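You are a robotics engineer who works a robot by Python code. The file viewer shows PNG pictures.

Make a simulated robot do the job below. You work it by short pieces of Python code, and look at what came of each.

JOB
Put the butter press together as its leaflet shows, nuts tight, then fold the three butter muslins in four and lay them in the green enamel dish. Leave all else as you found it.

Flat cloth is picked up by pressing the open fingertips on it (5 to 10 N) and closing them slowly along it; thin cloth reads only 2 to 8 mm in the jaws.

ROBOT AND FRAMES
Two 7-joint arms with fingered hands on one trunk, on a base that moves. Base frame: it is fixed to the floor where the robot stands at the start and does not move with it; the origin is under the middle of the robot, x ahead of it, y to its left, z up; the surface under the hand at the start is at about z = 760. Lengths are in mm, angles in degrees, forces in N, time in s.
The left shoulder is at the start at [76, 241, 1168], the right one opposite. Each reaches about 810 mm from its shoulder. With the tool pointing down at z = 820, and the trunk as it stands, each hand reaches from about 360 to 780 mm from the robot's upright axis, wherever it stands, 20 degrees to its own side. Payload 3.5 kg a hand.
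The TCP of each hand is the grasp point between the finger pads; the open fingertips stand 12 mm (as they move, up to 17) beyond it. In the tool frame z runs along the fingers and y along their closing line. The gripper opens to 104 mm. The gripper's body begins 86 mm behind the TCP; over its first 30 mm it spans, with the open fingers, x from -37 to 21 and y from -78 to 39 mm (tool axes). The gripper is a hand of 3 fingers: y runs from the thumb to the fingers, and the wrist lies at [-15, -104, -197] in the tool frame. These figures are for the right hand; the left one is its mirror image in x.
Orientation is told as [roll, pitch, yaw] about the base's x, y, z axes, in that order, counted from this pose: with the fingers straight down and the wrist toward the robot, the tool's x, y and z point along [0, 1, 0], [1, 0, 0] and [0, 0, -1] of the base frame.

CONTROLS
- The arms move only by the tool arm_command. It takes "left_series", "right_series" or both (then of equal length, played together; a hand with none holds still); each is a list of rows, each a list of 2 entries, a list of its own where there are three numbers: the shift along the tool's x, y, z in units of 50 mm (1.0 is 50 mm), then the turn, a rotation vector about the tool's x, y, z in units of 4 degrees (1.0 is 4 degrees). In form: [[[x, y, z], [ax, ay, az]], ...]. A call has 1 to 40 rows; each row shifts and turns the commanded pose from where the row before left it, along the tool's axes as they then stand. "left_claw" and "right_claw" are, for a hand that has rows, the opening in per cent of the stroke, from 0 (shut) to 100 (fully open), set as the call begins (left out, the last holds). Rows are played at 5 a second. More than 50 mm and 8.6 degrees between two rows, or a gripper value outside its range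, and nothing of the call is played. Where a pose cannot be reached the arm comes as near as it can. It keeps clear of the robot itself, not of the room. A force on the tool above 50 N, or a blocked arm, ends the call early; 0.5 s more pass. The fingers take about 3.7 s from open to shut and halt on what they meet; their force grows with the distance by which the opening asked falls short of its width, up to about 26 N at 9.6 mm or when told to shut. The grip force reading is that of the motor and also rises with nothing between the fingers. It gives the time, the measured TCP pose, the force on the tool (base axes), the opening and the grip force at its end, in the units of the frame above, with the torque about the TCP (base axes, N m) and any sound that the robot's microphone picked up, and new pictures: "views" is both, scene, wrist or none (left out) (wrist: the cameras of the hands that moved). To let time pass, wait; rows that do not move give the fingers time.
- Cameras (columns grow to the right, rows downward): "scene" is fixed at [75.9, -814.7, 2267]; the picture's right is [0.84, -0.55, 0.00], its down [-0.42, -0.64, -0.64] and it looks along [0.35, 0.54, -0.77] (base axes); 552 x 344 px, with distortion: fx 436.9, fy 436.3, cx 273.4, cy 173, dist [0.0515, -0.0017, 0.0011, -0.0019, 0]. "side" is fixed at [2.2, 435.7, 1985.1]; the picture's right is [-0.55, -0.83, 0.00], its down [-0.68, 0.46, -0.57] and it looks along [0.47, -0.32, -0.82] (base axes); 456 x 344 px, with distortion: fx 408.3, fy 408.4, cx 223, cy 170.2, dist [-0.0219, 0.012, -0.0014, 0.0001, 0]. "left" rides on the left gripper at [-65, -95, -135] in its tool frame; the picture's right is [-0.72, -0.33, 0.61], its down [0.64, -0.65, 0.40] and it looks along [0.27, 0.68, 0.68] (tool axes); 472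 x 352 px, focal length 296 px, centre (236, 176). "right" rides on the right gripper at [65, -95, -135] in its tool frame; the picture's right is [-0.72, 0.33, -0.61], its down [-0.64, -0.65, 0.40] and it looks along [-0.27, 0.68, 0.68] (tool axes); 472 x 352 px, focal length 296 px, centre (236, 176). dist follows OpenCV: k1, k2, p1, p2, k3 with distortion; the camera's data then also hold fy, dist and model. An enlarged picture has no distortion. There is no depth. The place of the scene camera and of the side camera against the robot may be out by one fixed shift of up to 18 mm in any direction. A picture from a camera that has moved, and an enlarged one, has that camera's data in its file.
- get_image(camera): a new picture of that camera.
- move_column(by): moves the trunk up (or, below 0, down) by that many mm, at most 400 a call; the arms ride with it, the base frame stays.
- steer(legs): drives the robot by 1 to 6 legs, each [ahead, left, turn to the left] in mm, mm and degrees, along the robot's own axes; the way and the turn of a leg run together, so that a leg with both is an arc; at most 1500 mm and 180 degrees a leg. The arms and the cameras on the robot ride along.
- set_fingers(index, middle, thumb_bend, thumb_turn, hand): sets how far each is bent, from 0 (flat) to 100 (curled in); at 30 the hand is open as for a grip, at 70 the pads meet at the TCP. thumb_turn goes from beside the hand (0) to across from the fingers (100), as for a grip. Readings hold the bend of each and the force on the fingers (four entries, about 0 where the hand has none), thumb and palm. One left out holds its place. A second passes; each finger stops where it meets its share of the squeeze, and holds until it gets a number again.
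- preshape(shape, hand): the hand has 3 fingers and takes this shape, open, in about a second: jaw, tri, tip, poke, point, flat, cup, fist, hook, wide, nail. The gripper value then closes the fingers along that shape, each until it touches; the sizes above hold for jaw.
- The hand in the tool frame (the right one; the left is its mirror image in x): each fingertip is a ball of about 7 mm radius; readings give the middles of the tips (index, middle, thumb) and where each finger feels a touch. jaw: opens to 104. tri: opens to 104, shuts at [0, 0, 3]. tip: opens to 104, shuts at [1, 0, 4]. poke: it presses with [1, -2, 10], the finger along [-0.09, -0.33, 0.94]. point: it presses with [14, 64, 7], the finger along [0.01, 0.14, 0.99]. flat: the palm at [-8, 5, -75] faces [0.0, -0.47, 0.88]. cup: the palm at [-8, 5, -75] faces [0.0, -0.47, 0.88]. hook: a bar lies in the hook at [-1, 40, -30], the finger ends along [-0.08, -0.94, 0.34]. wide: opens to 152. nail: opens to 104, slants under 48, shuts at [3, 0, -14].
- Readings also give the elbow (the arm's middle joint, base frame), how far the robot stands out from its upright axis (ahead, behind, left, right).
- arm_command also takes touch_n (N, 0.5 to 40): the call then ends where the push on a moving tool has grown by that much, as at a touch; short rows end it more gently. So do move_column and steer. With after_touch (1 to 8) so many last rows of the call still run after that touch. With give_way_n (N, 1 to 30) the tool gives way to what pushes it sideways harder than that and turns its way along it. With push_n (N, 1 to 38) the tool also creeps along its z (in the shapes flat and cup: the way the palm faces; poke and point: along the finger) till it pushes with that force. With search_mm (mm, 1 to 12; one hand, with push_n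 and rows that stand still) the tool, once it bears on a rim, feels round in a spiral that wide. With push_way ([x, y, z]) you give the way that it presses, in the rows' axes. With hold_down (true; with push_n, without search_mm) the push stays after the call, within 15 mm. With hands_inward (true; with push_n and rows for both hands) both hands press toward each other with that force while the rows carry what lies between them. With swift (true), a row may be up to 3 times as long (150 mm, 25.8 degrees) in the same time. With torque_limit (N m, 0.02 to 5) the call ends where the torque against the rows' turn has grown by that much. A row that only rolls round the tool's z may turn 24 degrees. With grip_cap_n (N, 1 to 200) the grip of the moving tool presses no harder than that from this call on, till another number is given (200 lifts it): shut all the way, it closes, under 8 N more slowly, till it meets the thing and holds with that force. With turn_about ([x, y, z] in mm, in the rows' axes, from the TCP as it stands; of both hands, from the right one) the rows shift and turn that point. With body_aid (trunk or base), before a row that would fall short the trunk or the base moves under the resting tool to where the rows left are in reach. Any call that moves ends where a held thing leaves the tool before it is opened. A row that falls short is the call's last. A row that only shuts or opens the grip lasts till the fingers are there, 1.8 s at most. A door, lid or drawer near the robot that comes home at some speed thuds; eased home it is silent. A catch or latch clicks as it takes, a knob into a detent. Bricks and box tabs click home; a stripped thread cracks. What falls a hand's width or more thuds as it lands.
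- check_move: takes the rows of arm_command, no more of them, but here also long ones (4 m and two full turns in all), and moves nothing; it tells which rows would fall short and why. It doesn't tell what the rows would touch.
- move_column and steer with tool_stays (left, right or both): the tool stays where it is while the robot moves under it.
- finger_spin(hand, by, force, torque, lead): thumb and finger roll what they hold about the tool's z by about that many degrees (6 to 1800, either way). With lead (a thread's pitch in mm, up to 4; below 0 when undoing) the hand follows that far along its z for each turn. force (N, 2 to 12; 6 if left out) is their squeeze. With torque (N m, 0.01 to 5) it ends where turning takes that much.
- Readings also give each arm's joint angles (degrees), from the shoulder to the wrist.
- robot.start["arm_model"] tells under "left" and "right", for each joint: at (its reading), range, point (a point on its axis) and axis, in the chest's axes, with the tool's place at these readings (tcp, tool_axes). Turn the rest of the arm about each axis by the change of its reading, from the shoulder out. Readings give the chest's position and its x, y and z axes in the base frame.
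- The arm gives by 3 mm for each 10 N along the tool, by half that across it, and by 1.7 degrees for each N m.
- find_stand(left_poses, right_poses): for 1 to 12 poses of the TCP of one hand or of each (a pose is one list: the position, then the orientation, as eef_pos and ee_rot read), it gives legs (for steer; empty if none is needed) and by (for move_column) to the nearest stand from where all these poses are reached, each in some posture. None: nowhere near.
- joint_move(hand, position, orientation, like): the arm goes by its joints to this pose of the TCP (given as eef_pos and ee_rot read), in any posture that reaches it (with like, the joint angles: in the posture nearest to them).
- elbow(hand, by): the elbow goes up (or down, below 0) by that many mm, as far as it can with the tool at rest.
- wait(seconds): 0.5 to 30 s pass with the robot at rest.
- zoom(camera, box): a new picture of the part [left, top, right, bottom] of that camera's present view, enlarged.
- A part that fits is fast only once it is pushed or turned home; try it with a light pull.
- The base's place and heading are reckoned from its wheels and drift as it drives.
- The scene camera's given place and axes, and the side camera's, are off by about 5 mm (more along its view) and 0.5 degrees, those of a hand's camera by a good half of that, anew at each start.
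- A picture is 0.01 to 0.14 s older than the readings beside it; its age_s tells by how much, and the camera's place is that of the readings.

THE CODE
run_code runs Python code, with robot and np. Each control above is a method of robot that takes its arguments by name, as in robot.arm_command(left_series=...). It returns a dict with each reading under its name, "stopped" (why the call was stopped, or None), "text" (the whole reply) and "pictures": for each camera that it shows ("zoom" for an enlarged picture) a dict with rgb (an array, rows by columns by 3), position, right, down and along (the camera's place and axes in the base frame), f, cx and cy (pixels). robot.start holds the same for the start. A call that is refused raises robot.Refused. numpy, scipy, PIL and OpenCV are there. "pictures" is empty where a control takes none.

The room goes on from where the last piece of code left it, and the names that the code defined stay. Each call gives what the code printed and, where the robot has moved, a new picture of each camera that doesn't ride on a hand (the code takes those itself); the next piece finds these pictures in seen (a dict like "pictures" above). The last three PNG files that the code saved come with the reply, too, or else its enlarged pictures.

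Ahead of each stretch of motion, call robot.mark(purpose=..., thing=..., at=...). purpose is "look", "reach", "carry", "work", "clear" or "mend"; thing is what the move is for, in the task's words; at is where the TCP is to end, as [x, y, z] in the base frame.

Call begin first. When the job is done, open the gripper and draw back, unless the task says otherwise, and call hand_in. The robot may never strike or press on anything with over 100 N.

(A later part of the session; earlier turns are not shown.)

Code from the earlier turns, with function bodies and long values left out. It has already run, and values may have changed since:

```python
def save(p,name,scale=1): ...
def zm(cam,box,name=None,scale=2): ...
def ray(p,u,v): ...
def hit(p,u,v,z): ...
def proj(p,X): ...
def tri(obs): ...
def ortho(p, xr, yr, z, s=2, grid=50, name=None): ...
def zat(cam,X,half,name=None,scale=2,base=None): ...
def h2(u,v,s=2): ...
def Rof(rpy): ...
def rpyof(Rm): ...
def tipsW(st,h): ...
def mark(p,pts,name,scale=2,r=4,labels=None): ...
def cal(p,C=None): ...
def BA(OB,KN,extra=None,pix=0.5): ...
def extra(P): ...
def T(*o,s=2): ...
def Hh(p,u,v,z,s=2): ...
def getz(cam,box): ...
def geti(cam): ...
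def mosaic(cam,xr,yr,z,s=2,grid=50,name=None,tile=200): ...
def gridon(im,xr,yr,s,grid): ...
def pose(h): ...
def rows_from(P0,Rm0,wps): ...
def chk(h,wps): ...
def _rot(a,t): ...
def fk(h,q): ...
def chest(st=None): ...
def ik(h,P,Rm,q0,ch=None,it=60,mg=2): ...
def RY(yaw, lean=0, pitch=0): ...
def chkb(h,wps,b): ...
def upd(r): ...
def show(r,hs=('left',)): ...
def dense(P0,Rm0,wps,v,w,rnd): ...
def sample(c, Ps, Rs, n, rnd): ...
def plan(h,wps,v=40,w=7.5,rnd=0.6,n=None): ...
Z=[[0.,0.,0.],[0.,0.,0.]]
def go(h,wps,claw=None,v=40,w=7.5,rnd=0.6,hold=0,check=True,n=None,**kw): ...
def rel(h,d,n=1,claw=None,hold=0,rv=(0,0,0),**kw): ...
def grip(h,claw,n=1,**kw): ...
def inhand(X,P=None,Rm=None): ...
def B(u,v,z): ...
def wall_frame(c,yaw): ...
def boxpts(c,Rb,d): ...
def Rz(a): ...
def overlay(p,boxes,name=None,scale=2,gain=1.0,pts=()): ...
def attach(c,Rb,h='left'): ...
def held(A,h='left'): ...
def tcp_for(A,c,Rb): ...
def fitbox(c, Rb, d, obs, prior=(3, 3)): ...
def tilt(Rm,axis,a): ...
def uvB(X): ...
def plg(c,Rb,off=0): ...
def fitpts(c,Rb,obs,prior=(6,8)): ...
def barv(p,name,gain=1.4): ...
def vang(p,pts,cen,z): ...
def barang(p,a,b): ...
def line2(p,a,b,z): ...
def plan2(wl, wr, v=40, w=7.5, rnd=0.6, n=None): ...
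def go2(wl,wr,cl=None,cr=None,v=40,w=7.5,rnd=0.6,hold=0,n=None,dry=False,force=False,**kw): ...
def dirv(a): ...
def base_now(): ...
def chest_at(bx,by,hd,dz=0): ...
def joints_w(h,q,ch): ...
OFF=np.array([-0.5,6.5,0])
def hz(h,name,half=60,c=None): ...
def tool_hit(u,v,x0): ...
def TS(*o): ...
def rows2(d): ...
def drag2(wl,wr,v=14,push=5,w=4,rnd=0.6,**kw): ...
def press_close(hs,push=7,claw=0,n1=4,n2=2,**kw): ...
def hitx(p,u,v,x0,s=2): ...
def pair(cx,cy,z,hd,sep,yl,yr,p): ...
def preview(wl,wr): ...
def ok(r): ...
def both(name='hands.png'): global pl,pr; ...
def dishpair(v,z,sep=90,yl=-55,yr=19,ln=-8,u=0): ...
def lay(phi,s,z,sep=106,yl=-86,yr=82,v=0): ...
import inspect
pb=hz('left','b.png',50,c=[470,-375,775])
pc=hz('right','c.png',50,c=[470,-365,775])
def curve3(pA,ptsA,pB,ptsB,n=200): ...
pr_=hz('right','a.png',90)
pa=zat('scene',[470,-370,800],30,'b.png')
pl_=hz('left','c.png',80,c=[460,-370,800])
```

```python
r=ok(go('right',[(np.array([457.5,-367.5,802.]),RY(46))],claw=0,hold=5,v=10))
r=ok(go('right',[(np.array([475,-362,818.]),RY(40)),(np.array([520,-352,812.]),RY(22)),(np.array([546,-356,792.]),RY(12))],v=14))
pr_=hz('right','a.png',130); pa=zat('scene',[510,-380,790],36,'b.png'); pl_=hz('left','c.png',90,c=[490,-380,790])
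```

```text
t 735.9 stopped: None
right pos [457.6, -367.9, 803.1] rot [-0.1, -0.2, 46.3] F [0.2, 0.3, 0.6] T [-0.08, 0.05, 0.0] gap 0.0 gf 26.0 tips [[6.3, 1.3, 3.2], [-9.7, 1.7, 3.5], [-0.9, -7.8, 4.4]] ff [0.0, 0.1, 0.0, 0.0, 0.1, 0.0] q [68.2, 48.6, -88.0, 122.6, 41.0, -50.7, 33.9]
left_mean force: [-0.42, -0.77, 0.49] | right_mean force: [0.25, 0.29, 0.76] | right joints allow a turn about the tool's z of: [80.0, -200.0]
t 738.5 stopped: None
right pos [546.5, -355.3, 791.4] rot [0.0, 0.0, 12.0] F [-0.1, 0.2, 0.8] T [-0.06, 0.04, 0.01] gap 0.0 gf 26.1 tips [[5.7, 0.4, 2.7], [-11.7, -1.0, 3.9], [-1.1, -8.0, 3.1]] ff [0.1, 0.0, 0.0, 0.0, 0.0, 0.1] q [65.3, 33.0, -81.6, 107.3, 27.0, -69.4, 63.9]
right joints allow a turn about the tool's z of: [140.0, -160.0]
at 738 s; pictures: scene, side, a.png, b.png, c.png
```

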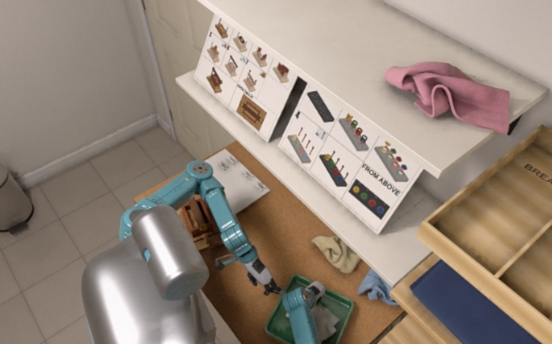

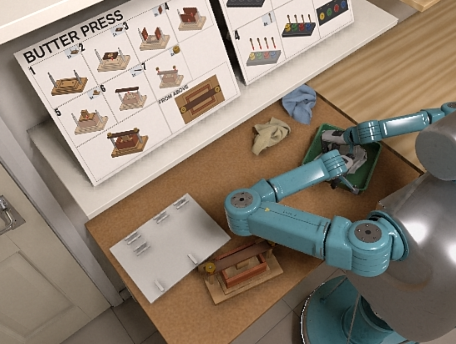

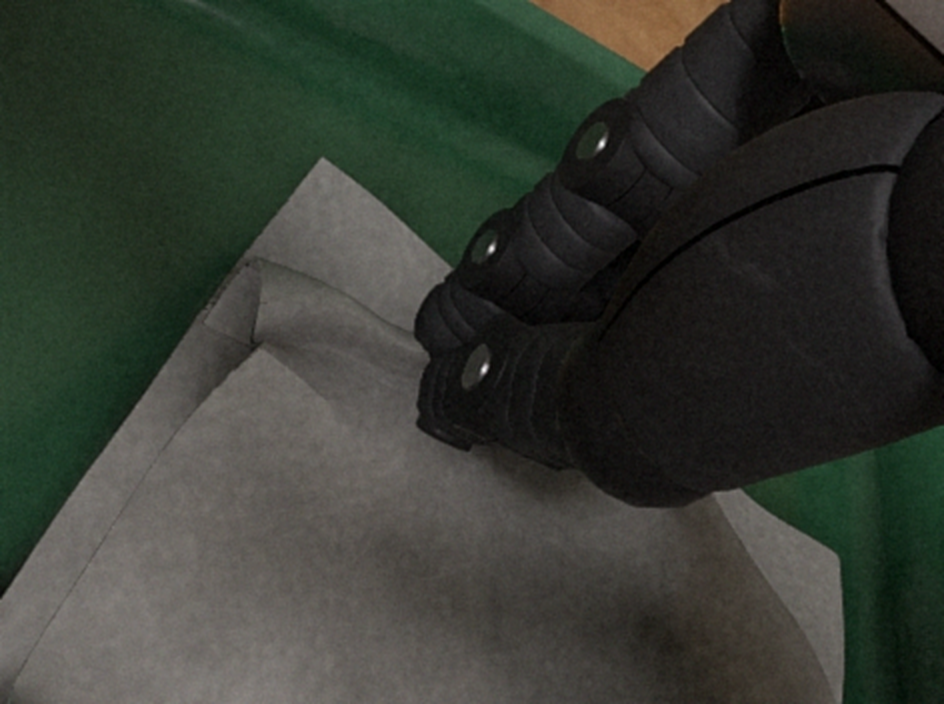

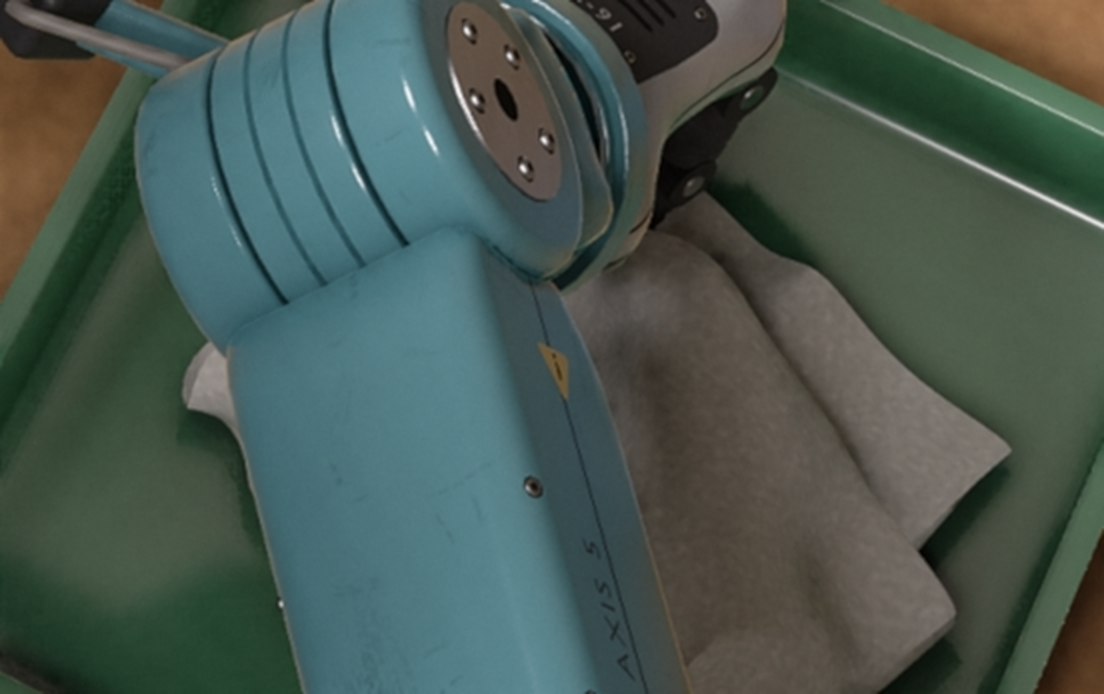

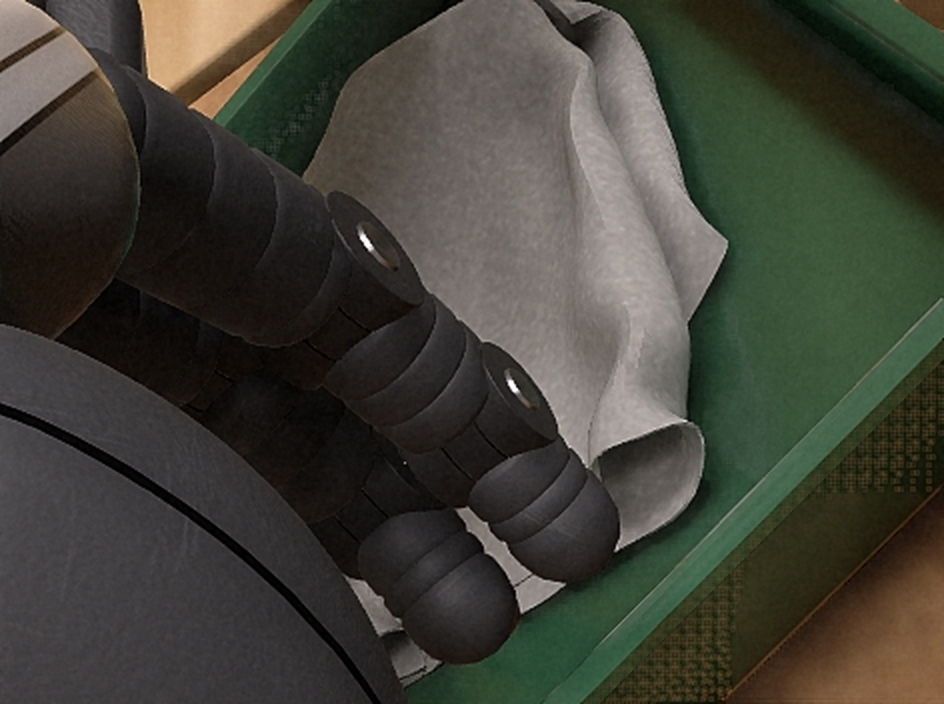

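```python
robot.mark(purpose='clear',thing='grey butter muslin',at=[600,-560,880])
r=ok(go('right',[(np.array([550,-355,786.]),RY(12))],v=10))
r=upd(robot.arm_command(right_series=[Z]*3,right_claw=30.))
r=ok(go('right',[(np.array([552,-356,825.]),RY(12)),(np.array([565,-430,880.]),RY(12,0,0)),(np.array([570,-560,890.]),RY(15))],v=30))
m=mosaic('scene',(380,640),(-540,-280),775,s=3.5,grid=50,name='a.png')
pr_=hz('right','b.png',100,c=[510,-400,780]); pl_=hz('left','c.png',90,c=[490,-380,790])
```

```text
t 739.4 stopped: None
right pos [549.5, -356.0, 786.6] rot [0.0, 0.0, 12.0] F [0.4, 0.9, 0.0] T [-0.12, 0.06, -0.01] gap 0.0 gf 26.0 tips [[5.7, 0.4, 2.7], [-11.7, -1.0, 3.9], [-1.6, -8.3, 4.3]] ff [0.0, 0.0, 0.1, 0.0, 0.1, 0.0] q [65.0, 32.7, -81.7, 106.0, 26.9, -68.4, 63.5]
right joints allow a turn about the tool's z of: [150.0, -150.0]
t 744.0 stopped: None
right pos [570.5, -560.0, 889.0] rot [0.1, -0.1, 15.1] F [0.4, 0.2, -0.2] T [-0.01, 0.04, -0.01] gap 29.9 gf 0.1 tips [[6.2, 23.2, 3.6], [-11.3, 23.4, 4.5], [-0.1, -23.7, 3.1]] ff [0.0, 0.0, 0.1, 0.0, 0.0, 0.0] q [74.5, 64.0, -72.8, 108.1, 60.6, -54.7, 30.0]
right joints allow a turn about the tool's z of: [160.0, -170.0]
at 744 s; pictures: scene, side, a.png, b.png, c.png
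```

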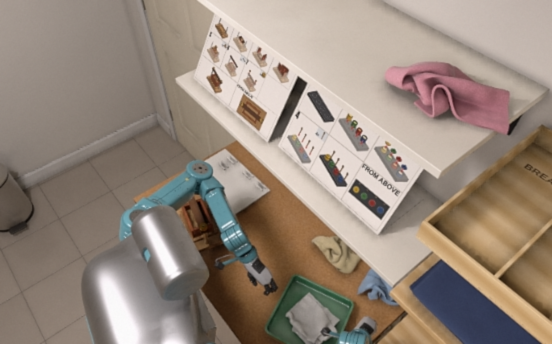

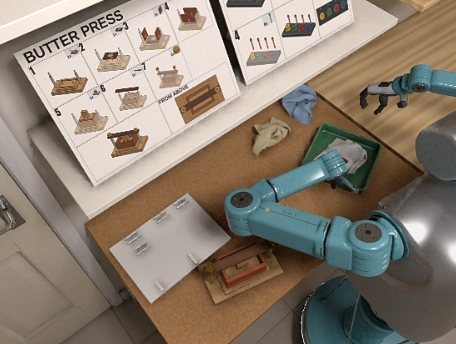

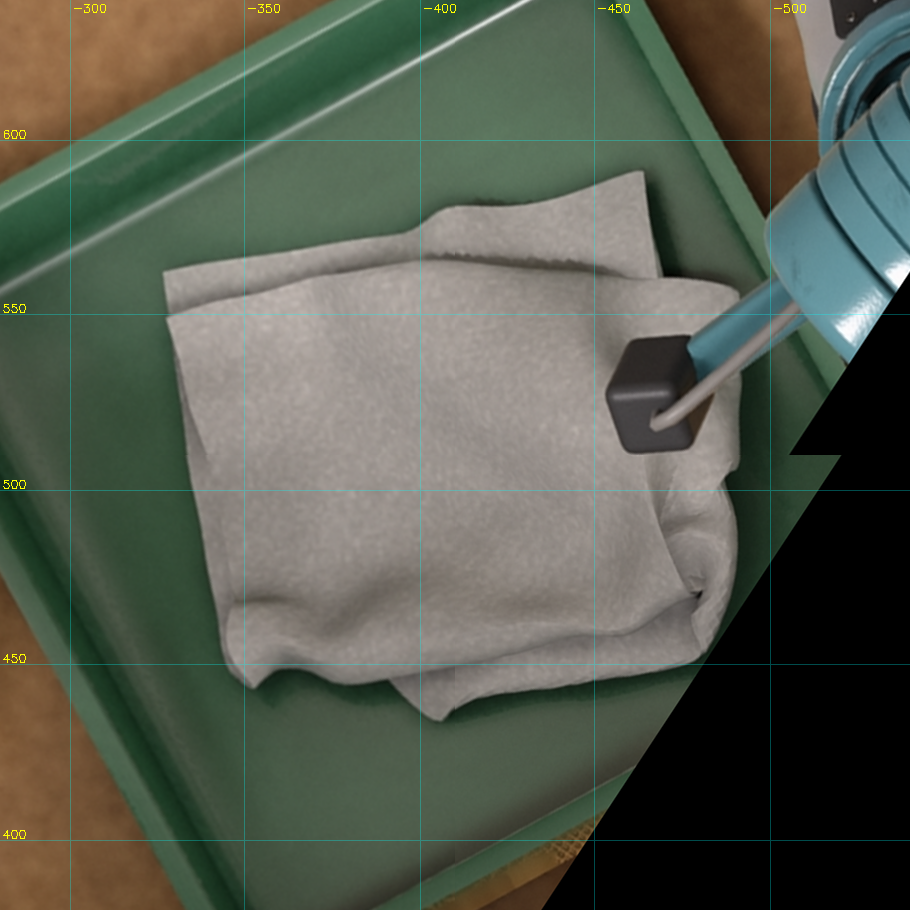

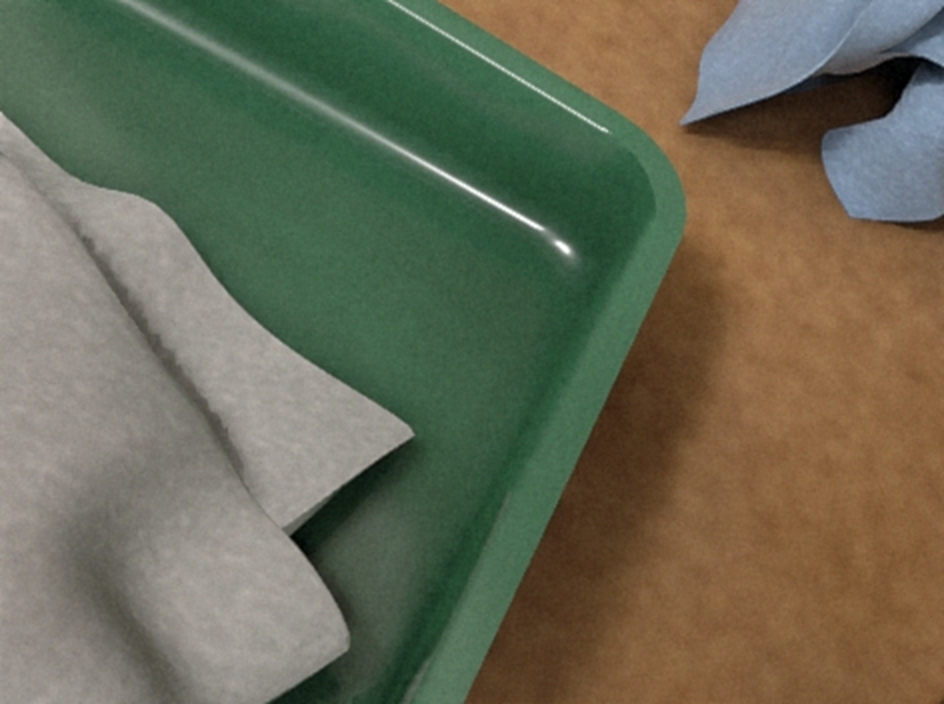

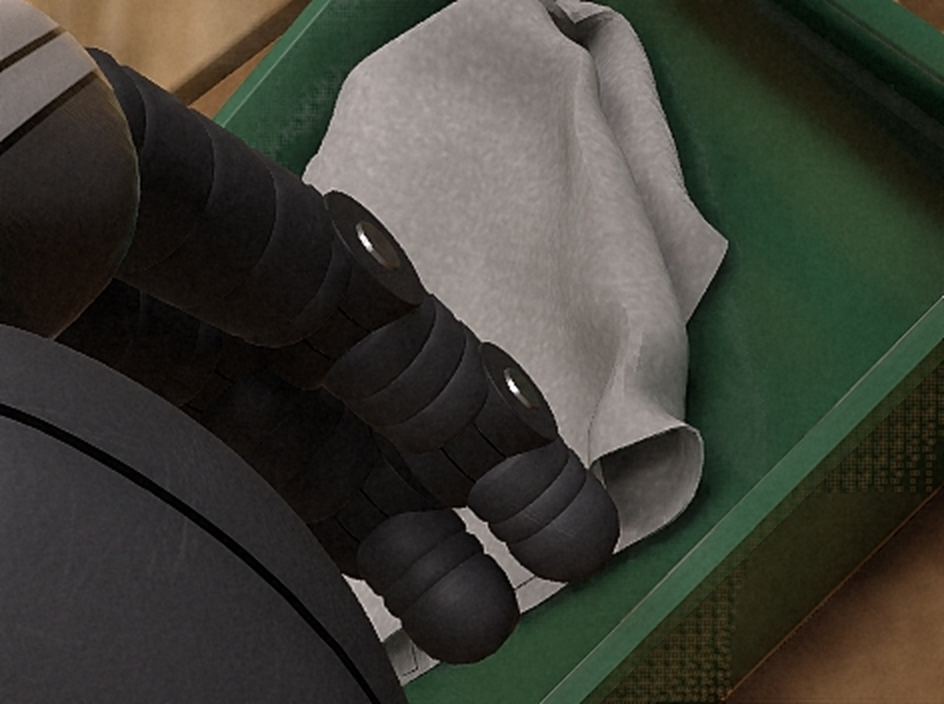

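```python
robot.mark(purpose='mend',thing='grey butter muslin',at=[459,-370,778])
r=ok(go('left',[(np.array([450,-355,850.]),RY(-84,0,-0.7)),(np.array([459,-370,815.]),RY(-86,0,-0.7)),(np.array([459,-370,781.]),RY(-86,0,-0.7))],claw=30,v=24))
pl_=hz('left','c.png',90)
pa=zat('side',[460,-370,780],26,'b.png')
```

```text
t 746.4 stopped: None
left pos [459.7, -369.7, 781.9] rot [0.1, 0.8, -85.9] F [-0.4, -0.4, 0.6] T [0.14, -0.07, 0.03] gap 31.9 gf 0.0 tips [[-6.3, 23.2, 4.1], [11.3, 22.9, 3.4], [-0.4, -23.5, 3.0]] ff [0.0, 0.1, 0.0, 0.0, 0.1, 0.0] q [76.0, 10.6, -95.4, 88.7, 67.9, -44.2, -1.8]
left joints allow a turn about the tool's z of: [80.0, -130.0]
at 746 s; pictures: scene, side, c.png, b.png
```

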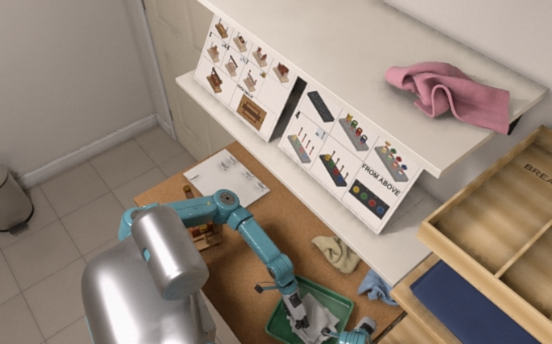

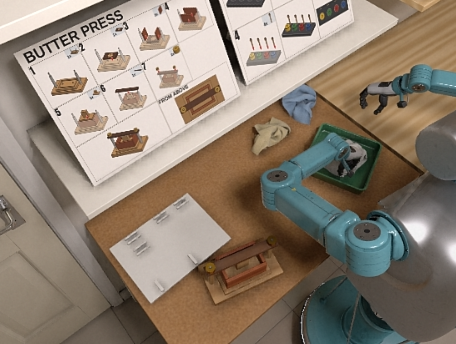

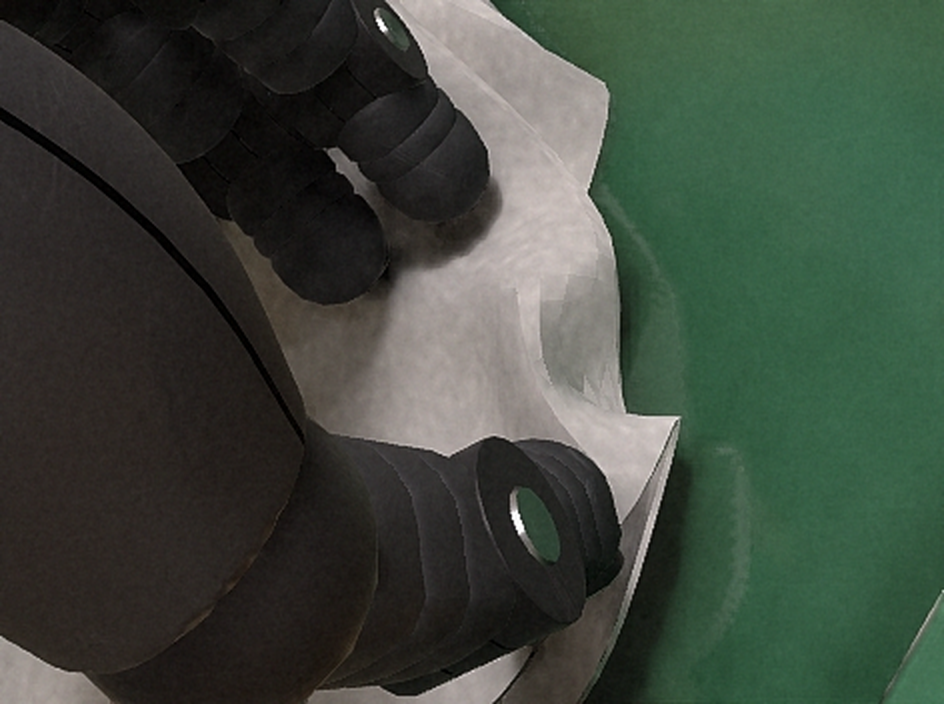

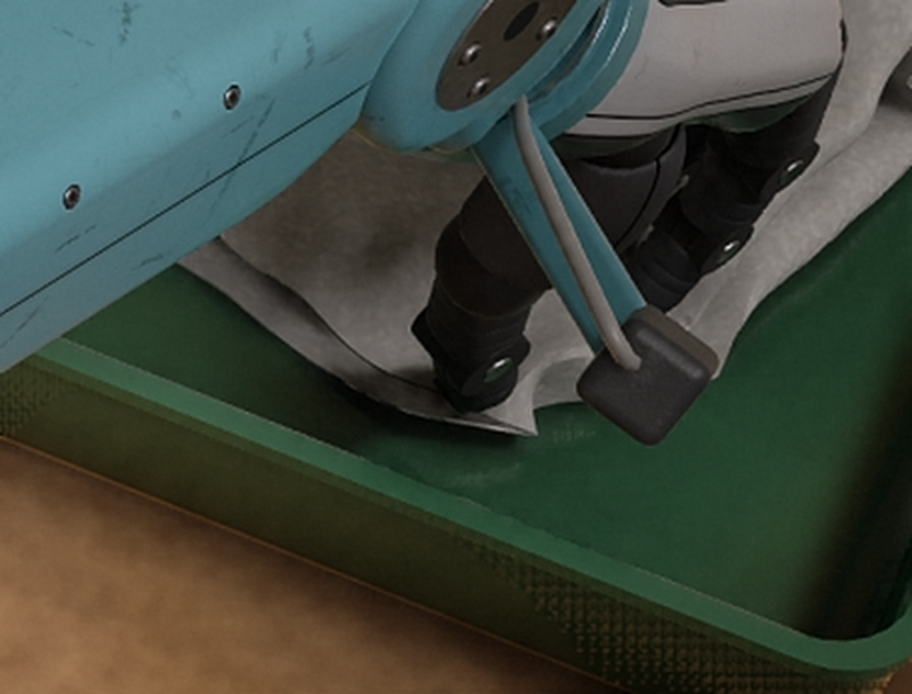

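```python
r=upd(robot.arm_command(left_series=[Z]*4,push_n=5)); show(r,('left',))
r=upd(robot.arm_command(left_series=[Z]*2,left_claw=0.,push_n=5)); show(r,('left',))
P,Rm=pose('left')
r=ok(go('left',[(P+[0,0,15],Rm),(P+[2,-8,45],Rm)],v=10))
pl_=hz('left','c.png',130)
pa=zat('side',[490,-380,790],36,'b.png')
```

```text
t 747.7 stopped: None
left pos [459.8, -369.5, 778.2] rot [0.0, 0.6, -85.9] F [0.0, -0.7, 4.5] T [0.13, 0.03, -0.04] gap 30.1 gf 0.0 tips [[-6.0, 21.8, 3.8], [11.3, 22.9, 3.4], [0.1, -24.2, 3.0]] ff [0.0, 0.0, 0.0, 0.0, 0.1, 0.0] q [75.6, 10.6, -95.4, 88.2, 67.9, -43.7, -2.3]
left_mean force: [0.03, -0.65, 2.81] | right_mean force: [0.99, -0.46, 0.09] | left joints allow a turn about the tool's z of: [70.0, -130.0]
t 749.9 stopped: None
left pos [459.3, -369.5, 778.1] rot [0.1, 0.8, -85.9] F [0.0, -0.4, 3.7] T [0.07, 0.0, -0.02] gap 0.0 gf 26.3 tips [[-7.0, 1.7, 4.3], [6.9, 2.8, 4.1], [0.9, -9.1, 4.4]] ff [0.0, 0.1, 0.1, 0.1, 0.0, 0.0] q [75.6, 10.5, -95.5, 88.4, 67.6, -43.8, -2.1]
left_mean force: [0.1, -0.39, 3.78] | right_mean force: [0.95, -0.45, 0.09] | left joints allow a turn about the tool's z of: [70.0, -130.0]
t 751.7 stopped: None
left pos [461.7, -376.8, 821.7] rot [0.1, 0.9, -85.9] F [0.1, -0.8, -0.5] T [0.11, 0.01, -0.04] gap 0.0 gf 25.7 tips [[-7.0, 1.7, 4.3], [6.9, 2.8, 4.1], [0.9, -9.1, 4.4]] ff [0.1, 0.0, 0.1, 0.0, 0.0, 0.0] q [79.5, 10.2, -92.6, 91.4, 70.0, -48.4, 0.1]
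left joints allow a turn about the tool's z of: [80.0, -130.0]
at 752 s; pictures: scene, side, c.png, b.png
```

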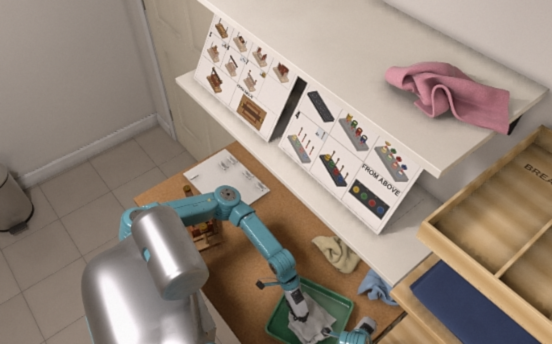

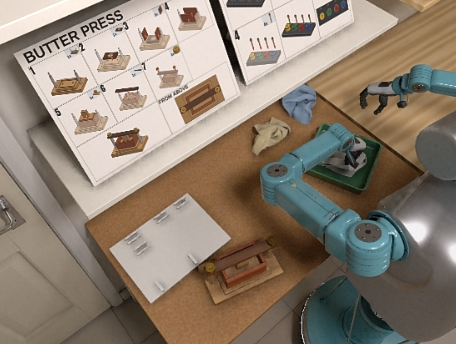

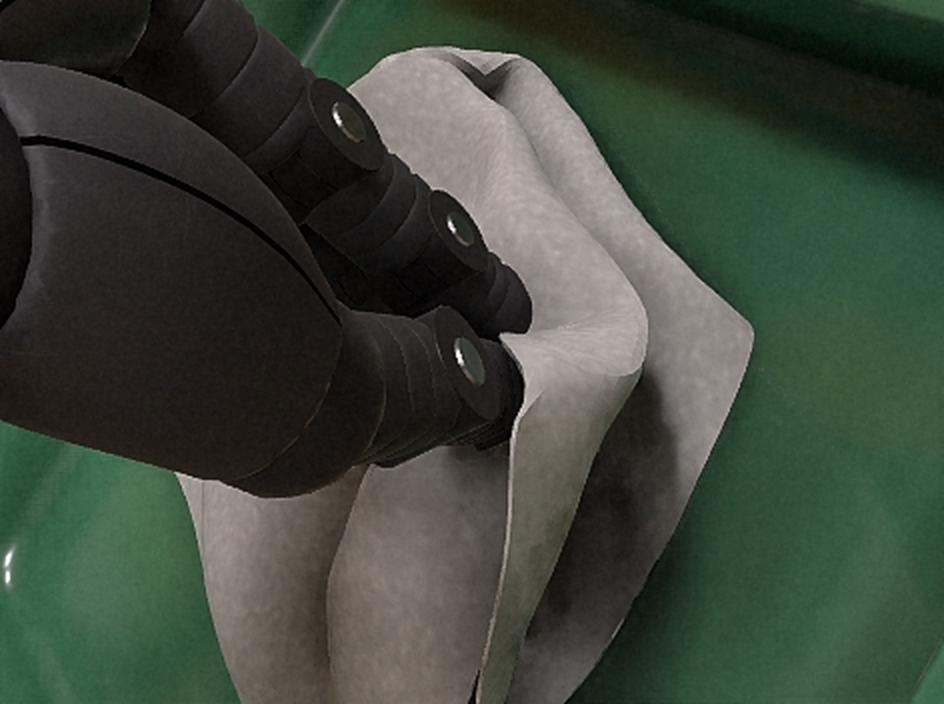

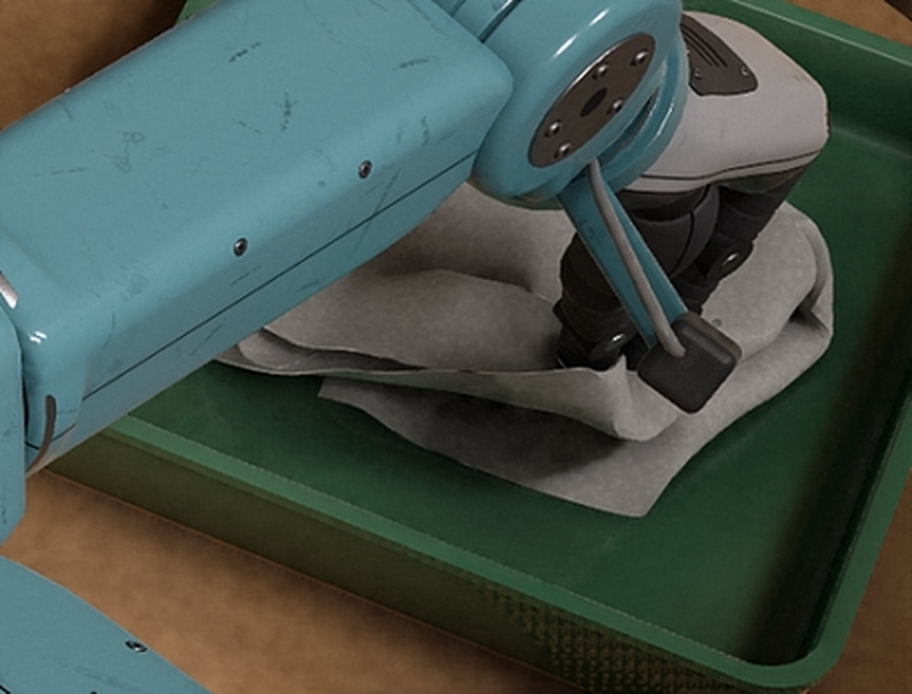

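```python
r=ok(go('left',[(np.array([470,-410,890.]),RY(-84)),(np.array([482,-465,950.]),RY(-80))],v=16))
pl_=geti('left'); pl_['cam']='left'; save(pl_,'c.png',2)
pa=zat('scene',[510,-430,860],50,'a.png'); pa['cam']='scene'
pb=zat('side',[510,-430,860],50,'b.png'); pb['cam']='side'
```

```text
t 754.7 stopped: None
left pos [481.3, -464.7, 950.0] rot [-0.3, -0.2, -79.8] F [0.3, 0.1, -0.4] T [0.0, 0.04, -0.05] gap 0.0 gf 25.8 tips [[-7.0, 1.7, 4.3], [6.9, 2.8, 4.1], [0.9, -9.1, 4.4]] ff [0.1, 0.1, 0.0, 0.0, 0.0, 0.0] q [95.0, -5.2, -87.3, 77.8, 80.6, -55.1, 7.8]
left joints allow a turn about the tool's z of: [50.0, -80.0]
at 757 s; pictures: scene, side, c.png, a.png, b.png
```

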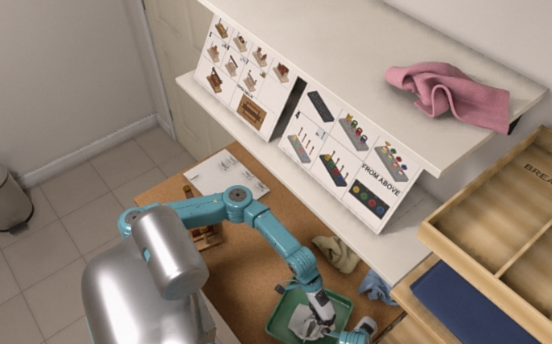

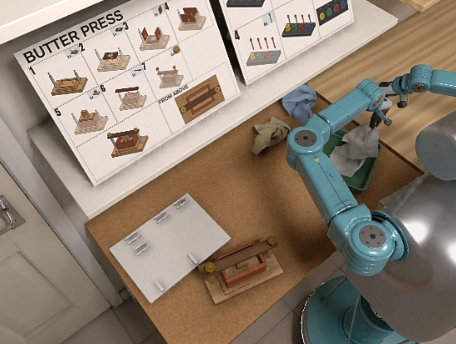

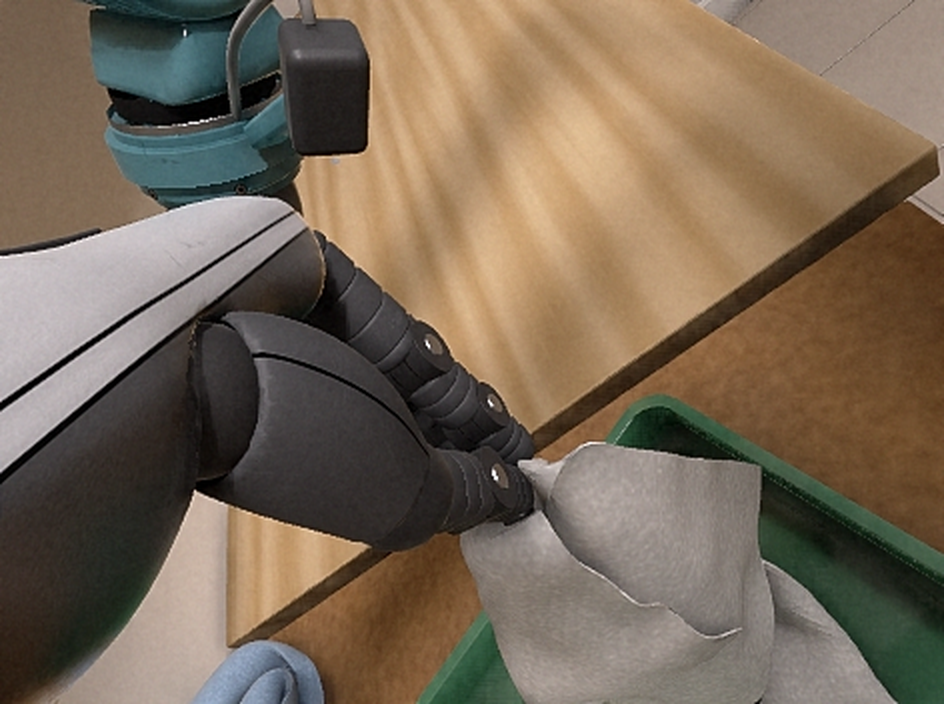

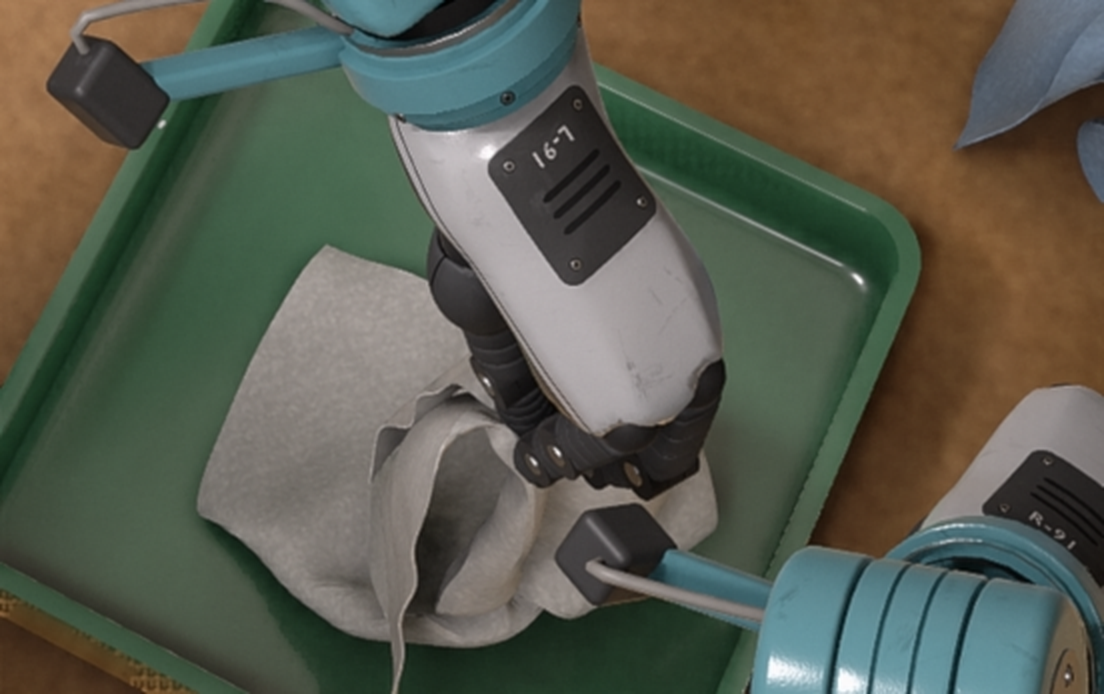

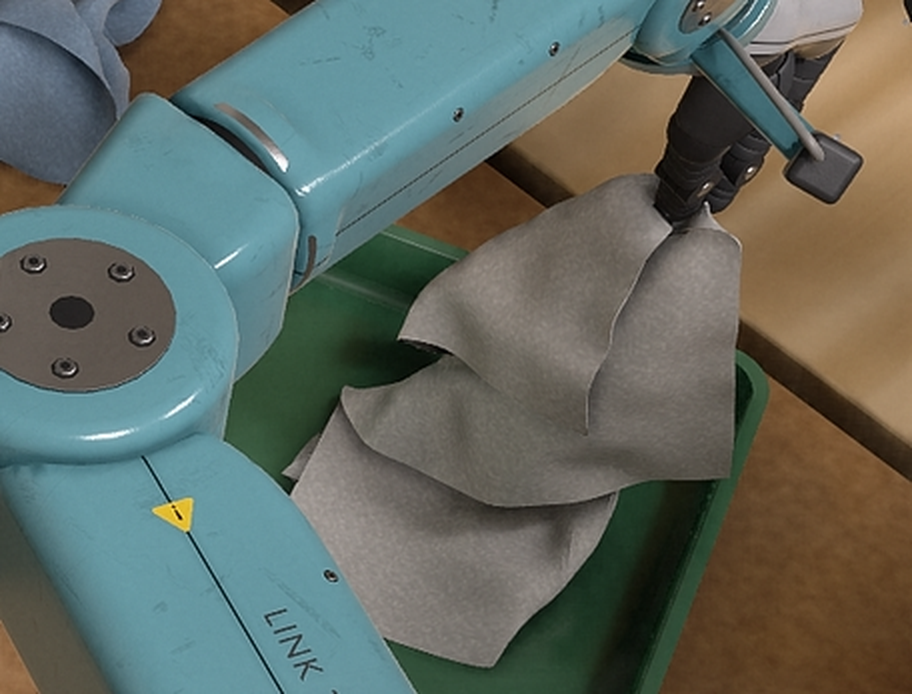

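```python
print('c1',TS((pl_,760,465),(pb,730,478)))
print('c2',TS((pl_,741,630),(pb,586,432)))
print('edge1'); curve3(pb,[(712,210),(740,245),(740,300),(736,380),(732,440)],pl_,[(540,465),(580,445),(605,443),(650,452),(700,460),(760,465)])
print('edge2'); curve3(pb,[(665,232),(640,275),(615,330),(592,380)],pl_,[(540,510),(575,555),(635,605),(665,607),(705,637),(741,630)])
print('long edge1'); curve3(pb,[(700,480),(650,482),(600,497),(540,505)],pl_,[(760,465),(760,560),(772,620),(770,680),(760,704)])
pr_=geti('right'); pr_['cam']='right'; save(pr_,'c.png',2)
pa=zat('scene',[470,-450,860],40,'a.png'); pa['cam']='scene'
```

```text
c1 (array([ 427.8, -483.8,  817.9]), array([2.6, 2.6]))
c2 (array([ 455.3, -419.4,  863.3]), array([0.2, 0.2]))
edge1
(712, 210) -> [540. 465.] [ 461.7 -451.2  962.8] 1.3
(740, 245) -> [591. 444.] [ 447.3 -451.1  959.4] 0.0
(740, 300) -> [661. 454.] [ 438.  -451.   937.8] 0.0
(736, 380) -> [734. 463.] [ 428.3 -456.6  897.3] 0.0
(732, 440) -> [760. 465.] [ 425.6 -469.   854.8] 0.8
edge2
(665, 232) -> [540. 510.] [ 476.6 -452.3  937.2] 0.0
(640, 275) -> [591. 569.] [ 468.2 -432.6  934. ] 0.0
(615, 330) -> [652. 606.] [ 463.7 -423.9  912.7] 0.1
(592, 380) -> [698. 632.] [ 461.1 -418.4  889.6] 0.0
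long edge1
(700, 480) -> [760. 480.] [ 433.3 -478.4  813.3] 0.1
(650, 482) -> [760. 528.] [ 442.3 -459.4  816. ] 0.0
(600, 497) -> [763. 575.] [ 451.2 -444.4  807.5] 0.1
(540, 505) -> [771. 646.] [ 459.9 -419.4  811.2] 0.0
at 757 s; pictures: c.png, a.png
```

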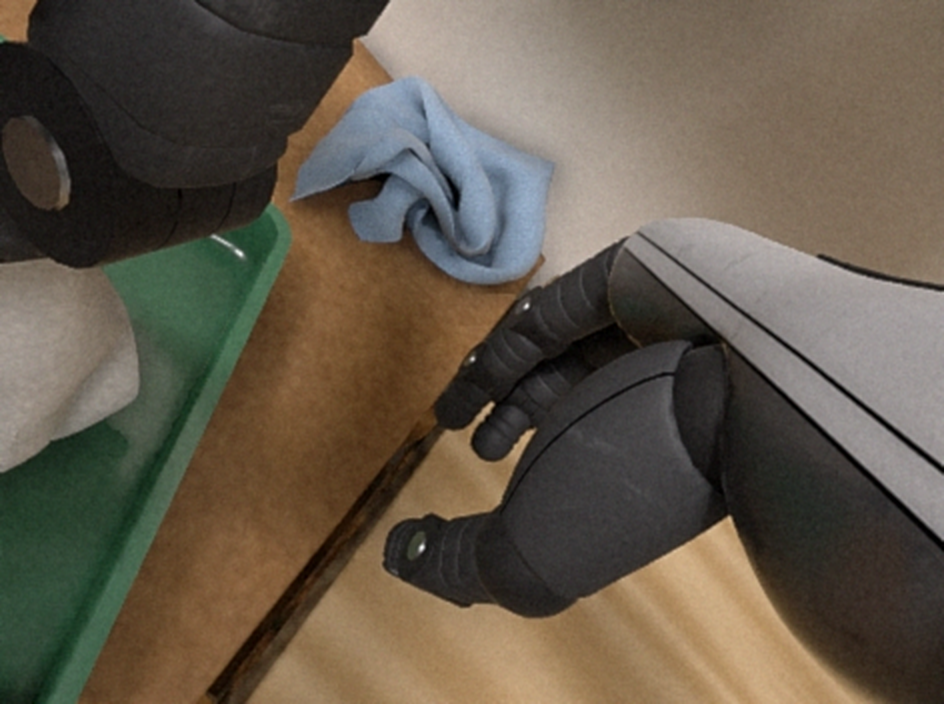

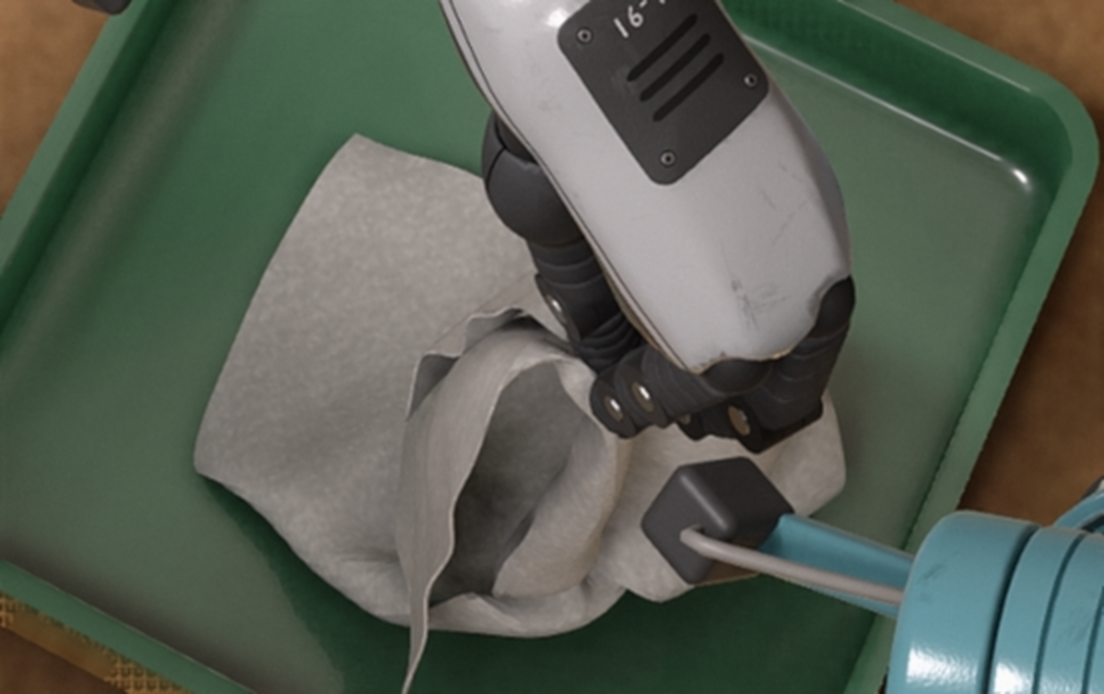

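```python
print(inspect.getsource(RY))
def RZY(z,y):
    z=np.array(z,float); z/=np.linalg.norm(z); y=np.array(y,float); y-=z*(y@z); y/=np.linalg.norm(y)
    return np.c_[np.cross(y,z),y,z]
def aim(hd,tilt,side=1):
    # tool tilted by `tilt` from vertical toward heading hd; closing line horizontal; side=+1: fingers on the right of the heading
    t=np.radians(tilt); return RZY(dirv(hd)*np.sin(t)-np.array([0,0,1.])*np.cos(t),dirv(hd-90*side))
print(type(RY(0)))
G=np.array([430.5,-469,837.]); Rg=aim(62,60)
print(Rg.round(2))
```

```text
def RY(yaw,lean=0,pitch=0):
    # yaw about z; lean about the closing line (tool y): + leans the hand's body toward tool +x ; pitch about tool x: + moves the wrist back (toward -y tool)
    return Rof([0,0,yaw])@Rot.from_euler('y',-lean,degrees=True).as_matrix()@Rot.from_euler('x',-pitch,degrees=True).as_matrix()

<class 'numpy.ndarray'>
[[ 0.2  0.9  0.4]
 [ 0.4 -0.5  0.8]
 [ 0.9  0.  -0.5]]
at 757 s; pictures: none, as the robot has not moved
```

```python
pre=G-Rg[:,2]*55
W=[(np.array([530,-610,880.]),aim(85,20)),(np.array([440,-580,870.]),aim(68,50)),(pre,Rg)]
preview(None,W+[(G,Rg)])
print(robot.check_move(right_series=plan('right',W+[(G,Rg)],30,7.5,0.6,None))['text'])
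for P_,R_ in W+[(G,Rg)]: print('cam',(P_+R_@[65,-95,-135]).round(),'wrist',(P_+R_@[-15,-104,-197]).round())
```

```text
right [ 530. -610.  880.] [ 64.  79. -70. 111.  70. -38.  45.] 0.0 0.0 [[165.0, -785.0, 1121.0], [419.0, -682.0, 1060.0]]
right [ 440. -580.  870.] [ 117.  101. -145.  125.    8.   -6.  122.] 0.1 0.0 [[61.0, -786.0, 1126.0], [283.0, -690.0, 985.0]]
right [ 408. -511.  864.] [ 103.   95. -145.  139.  -38.  -29.  170.] 10.5 5.5 [[85.0, -790.0, 1136.0], [239.0, -617.0, 979.0]]
right [ 430. -469.  837.] [  9.  75. -54. 131. -46. -34. 170.] 0.0 0.0 [[109.0, -775.0, 1058.0], [255.0, -577.0, 923.0]]
every row is in reach
right fingertips at the last pose, as now bent (base frame): [[454.0, -474.0, 841.0], [449.0, -482.0, 826.0], [410.0, -455.0, 836.0]]
cam [ 437. -587. 1029.] wrist [ 419. -682. 1060.]
cam [ 329. -602. 1007.] wrist [ 283. -690.  985.]
cam [ 285. -541.  988.] wrist [ 233. -619.  950.]
cam [ 307. -499.  961.] wrist [ 255. -577.  923.]
at 757 s; pictures: scene, side
```

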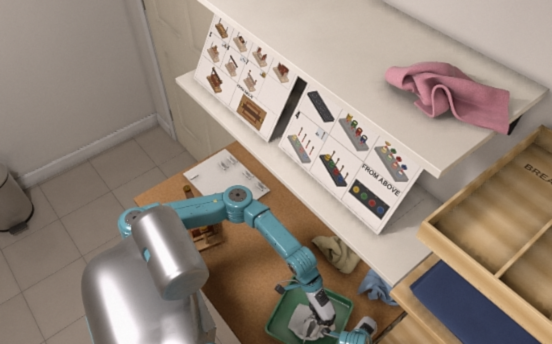

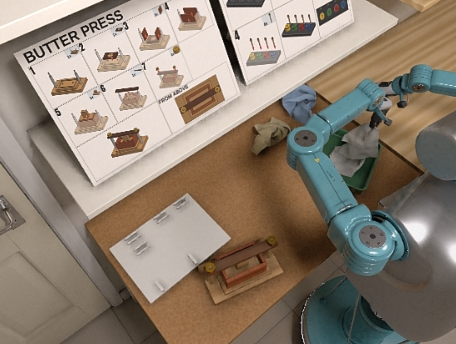

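```python
Rg=aim(73,56); pre=G-Rg[:,2]*50
W=[(np.array([535,-605,885.]),aim(90,20)),(np.array([455,-575,875.]),aim(78,48)),(pre,Rg)]
robot.mark(purpose='mend',thing='grey butter muslin',at=G.round().tolist())
r=ok(go('right',W,claw=30,v=28))
pr_=geti('right'); pr_['cam']='right'; save(pr_,'c.png',2)
pl_=geti('left'); pl_['cam']='left'; save(pl_,'a.png',2)
```

```text
t 759.6 stopped: None
right pos [418.0, -508.5, 865.6] rot [55.7, 0.2, -17.0] F [0.5, -0.9, 0.5] T [-0.02, 0.06, 0.15] gap 29.9 gf 0.1 tips [[6.2, 23.2, 3.6], [-11.3, 23.4, 4.5], [-0.1, -23.7, 3.1]] ff [0.1, 0.0, 0.1, 0.0, 0.1, 0.1] q [64.3, 90.3, -104.2, 130.8, 120.3, 17.9, 10.0]
right joints allow a turn about the tool's z of: [0.0, 0.0]
at 760 s; pictures: scene, side, c.png, a.png
```

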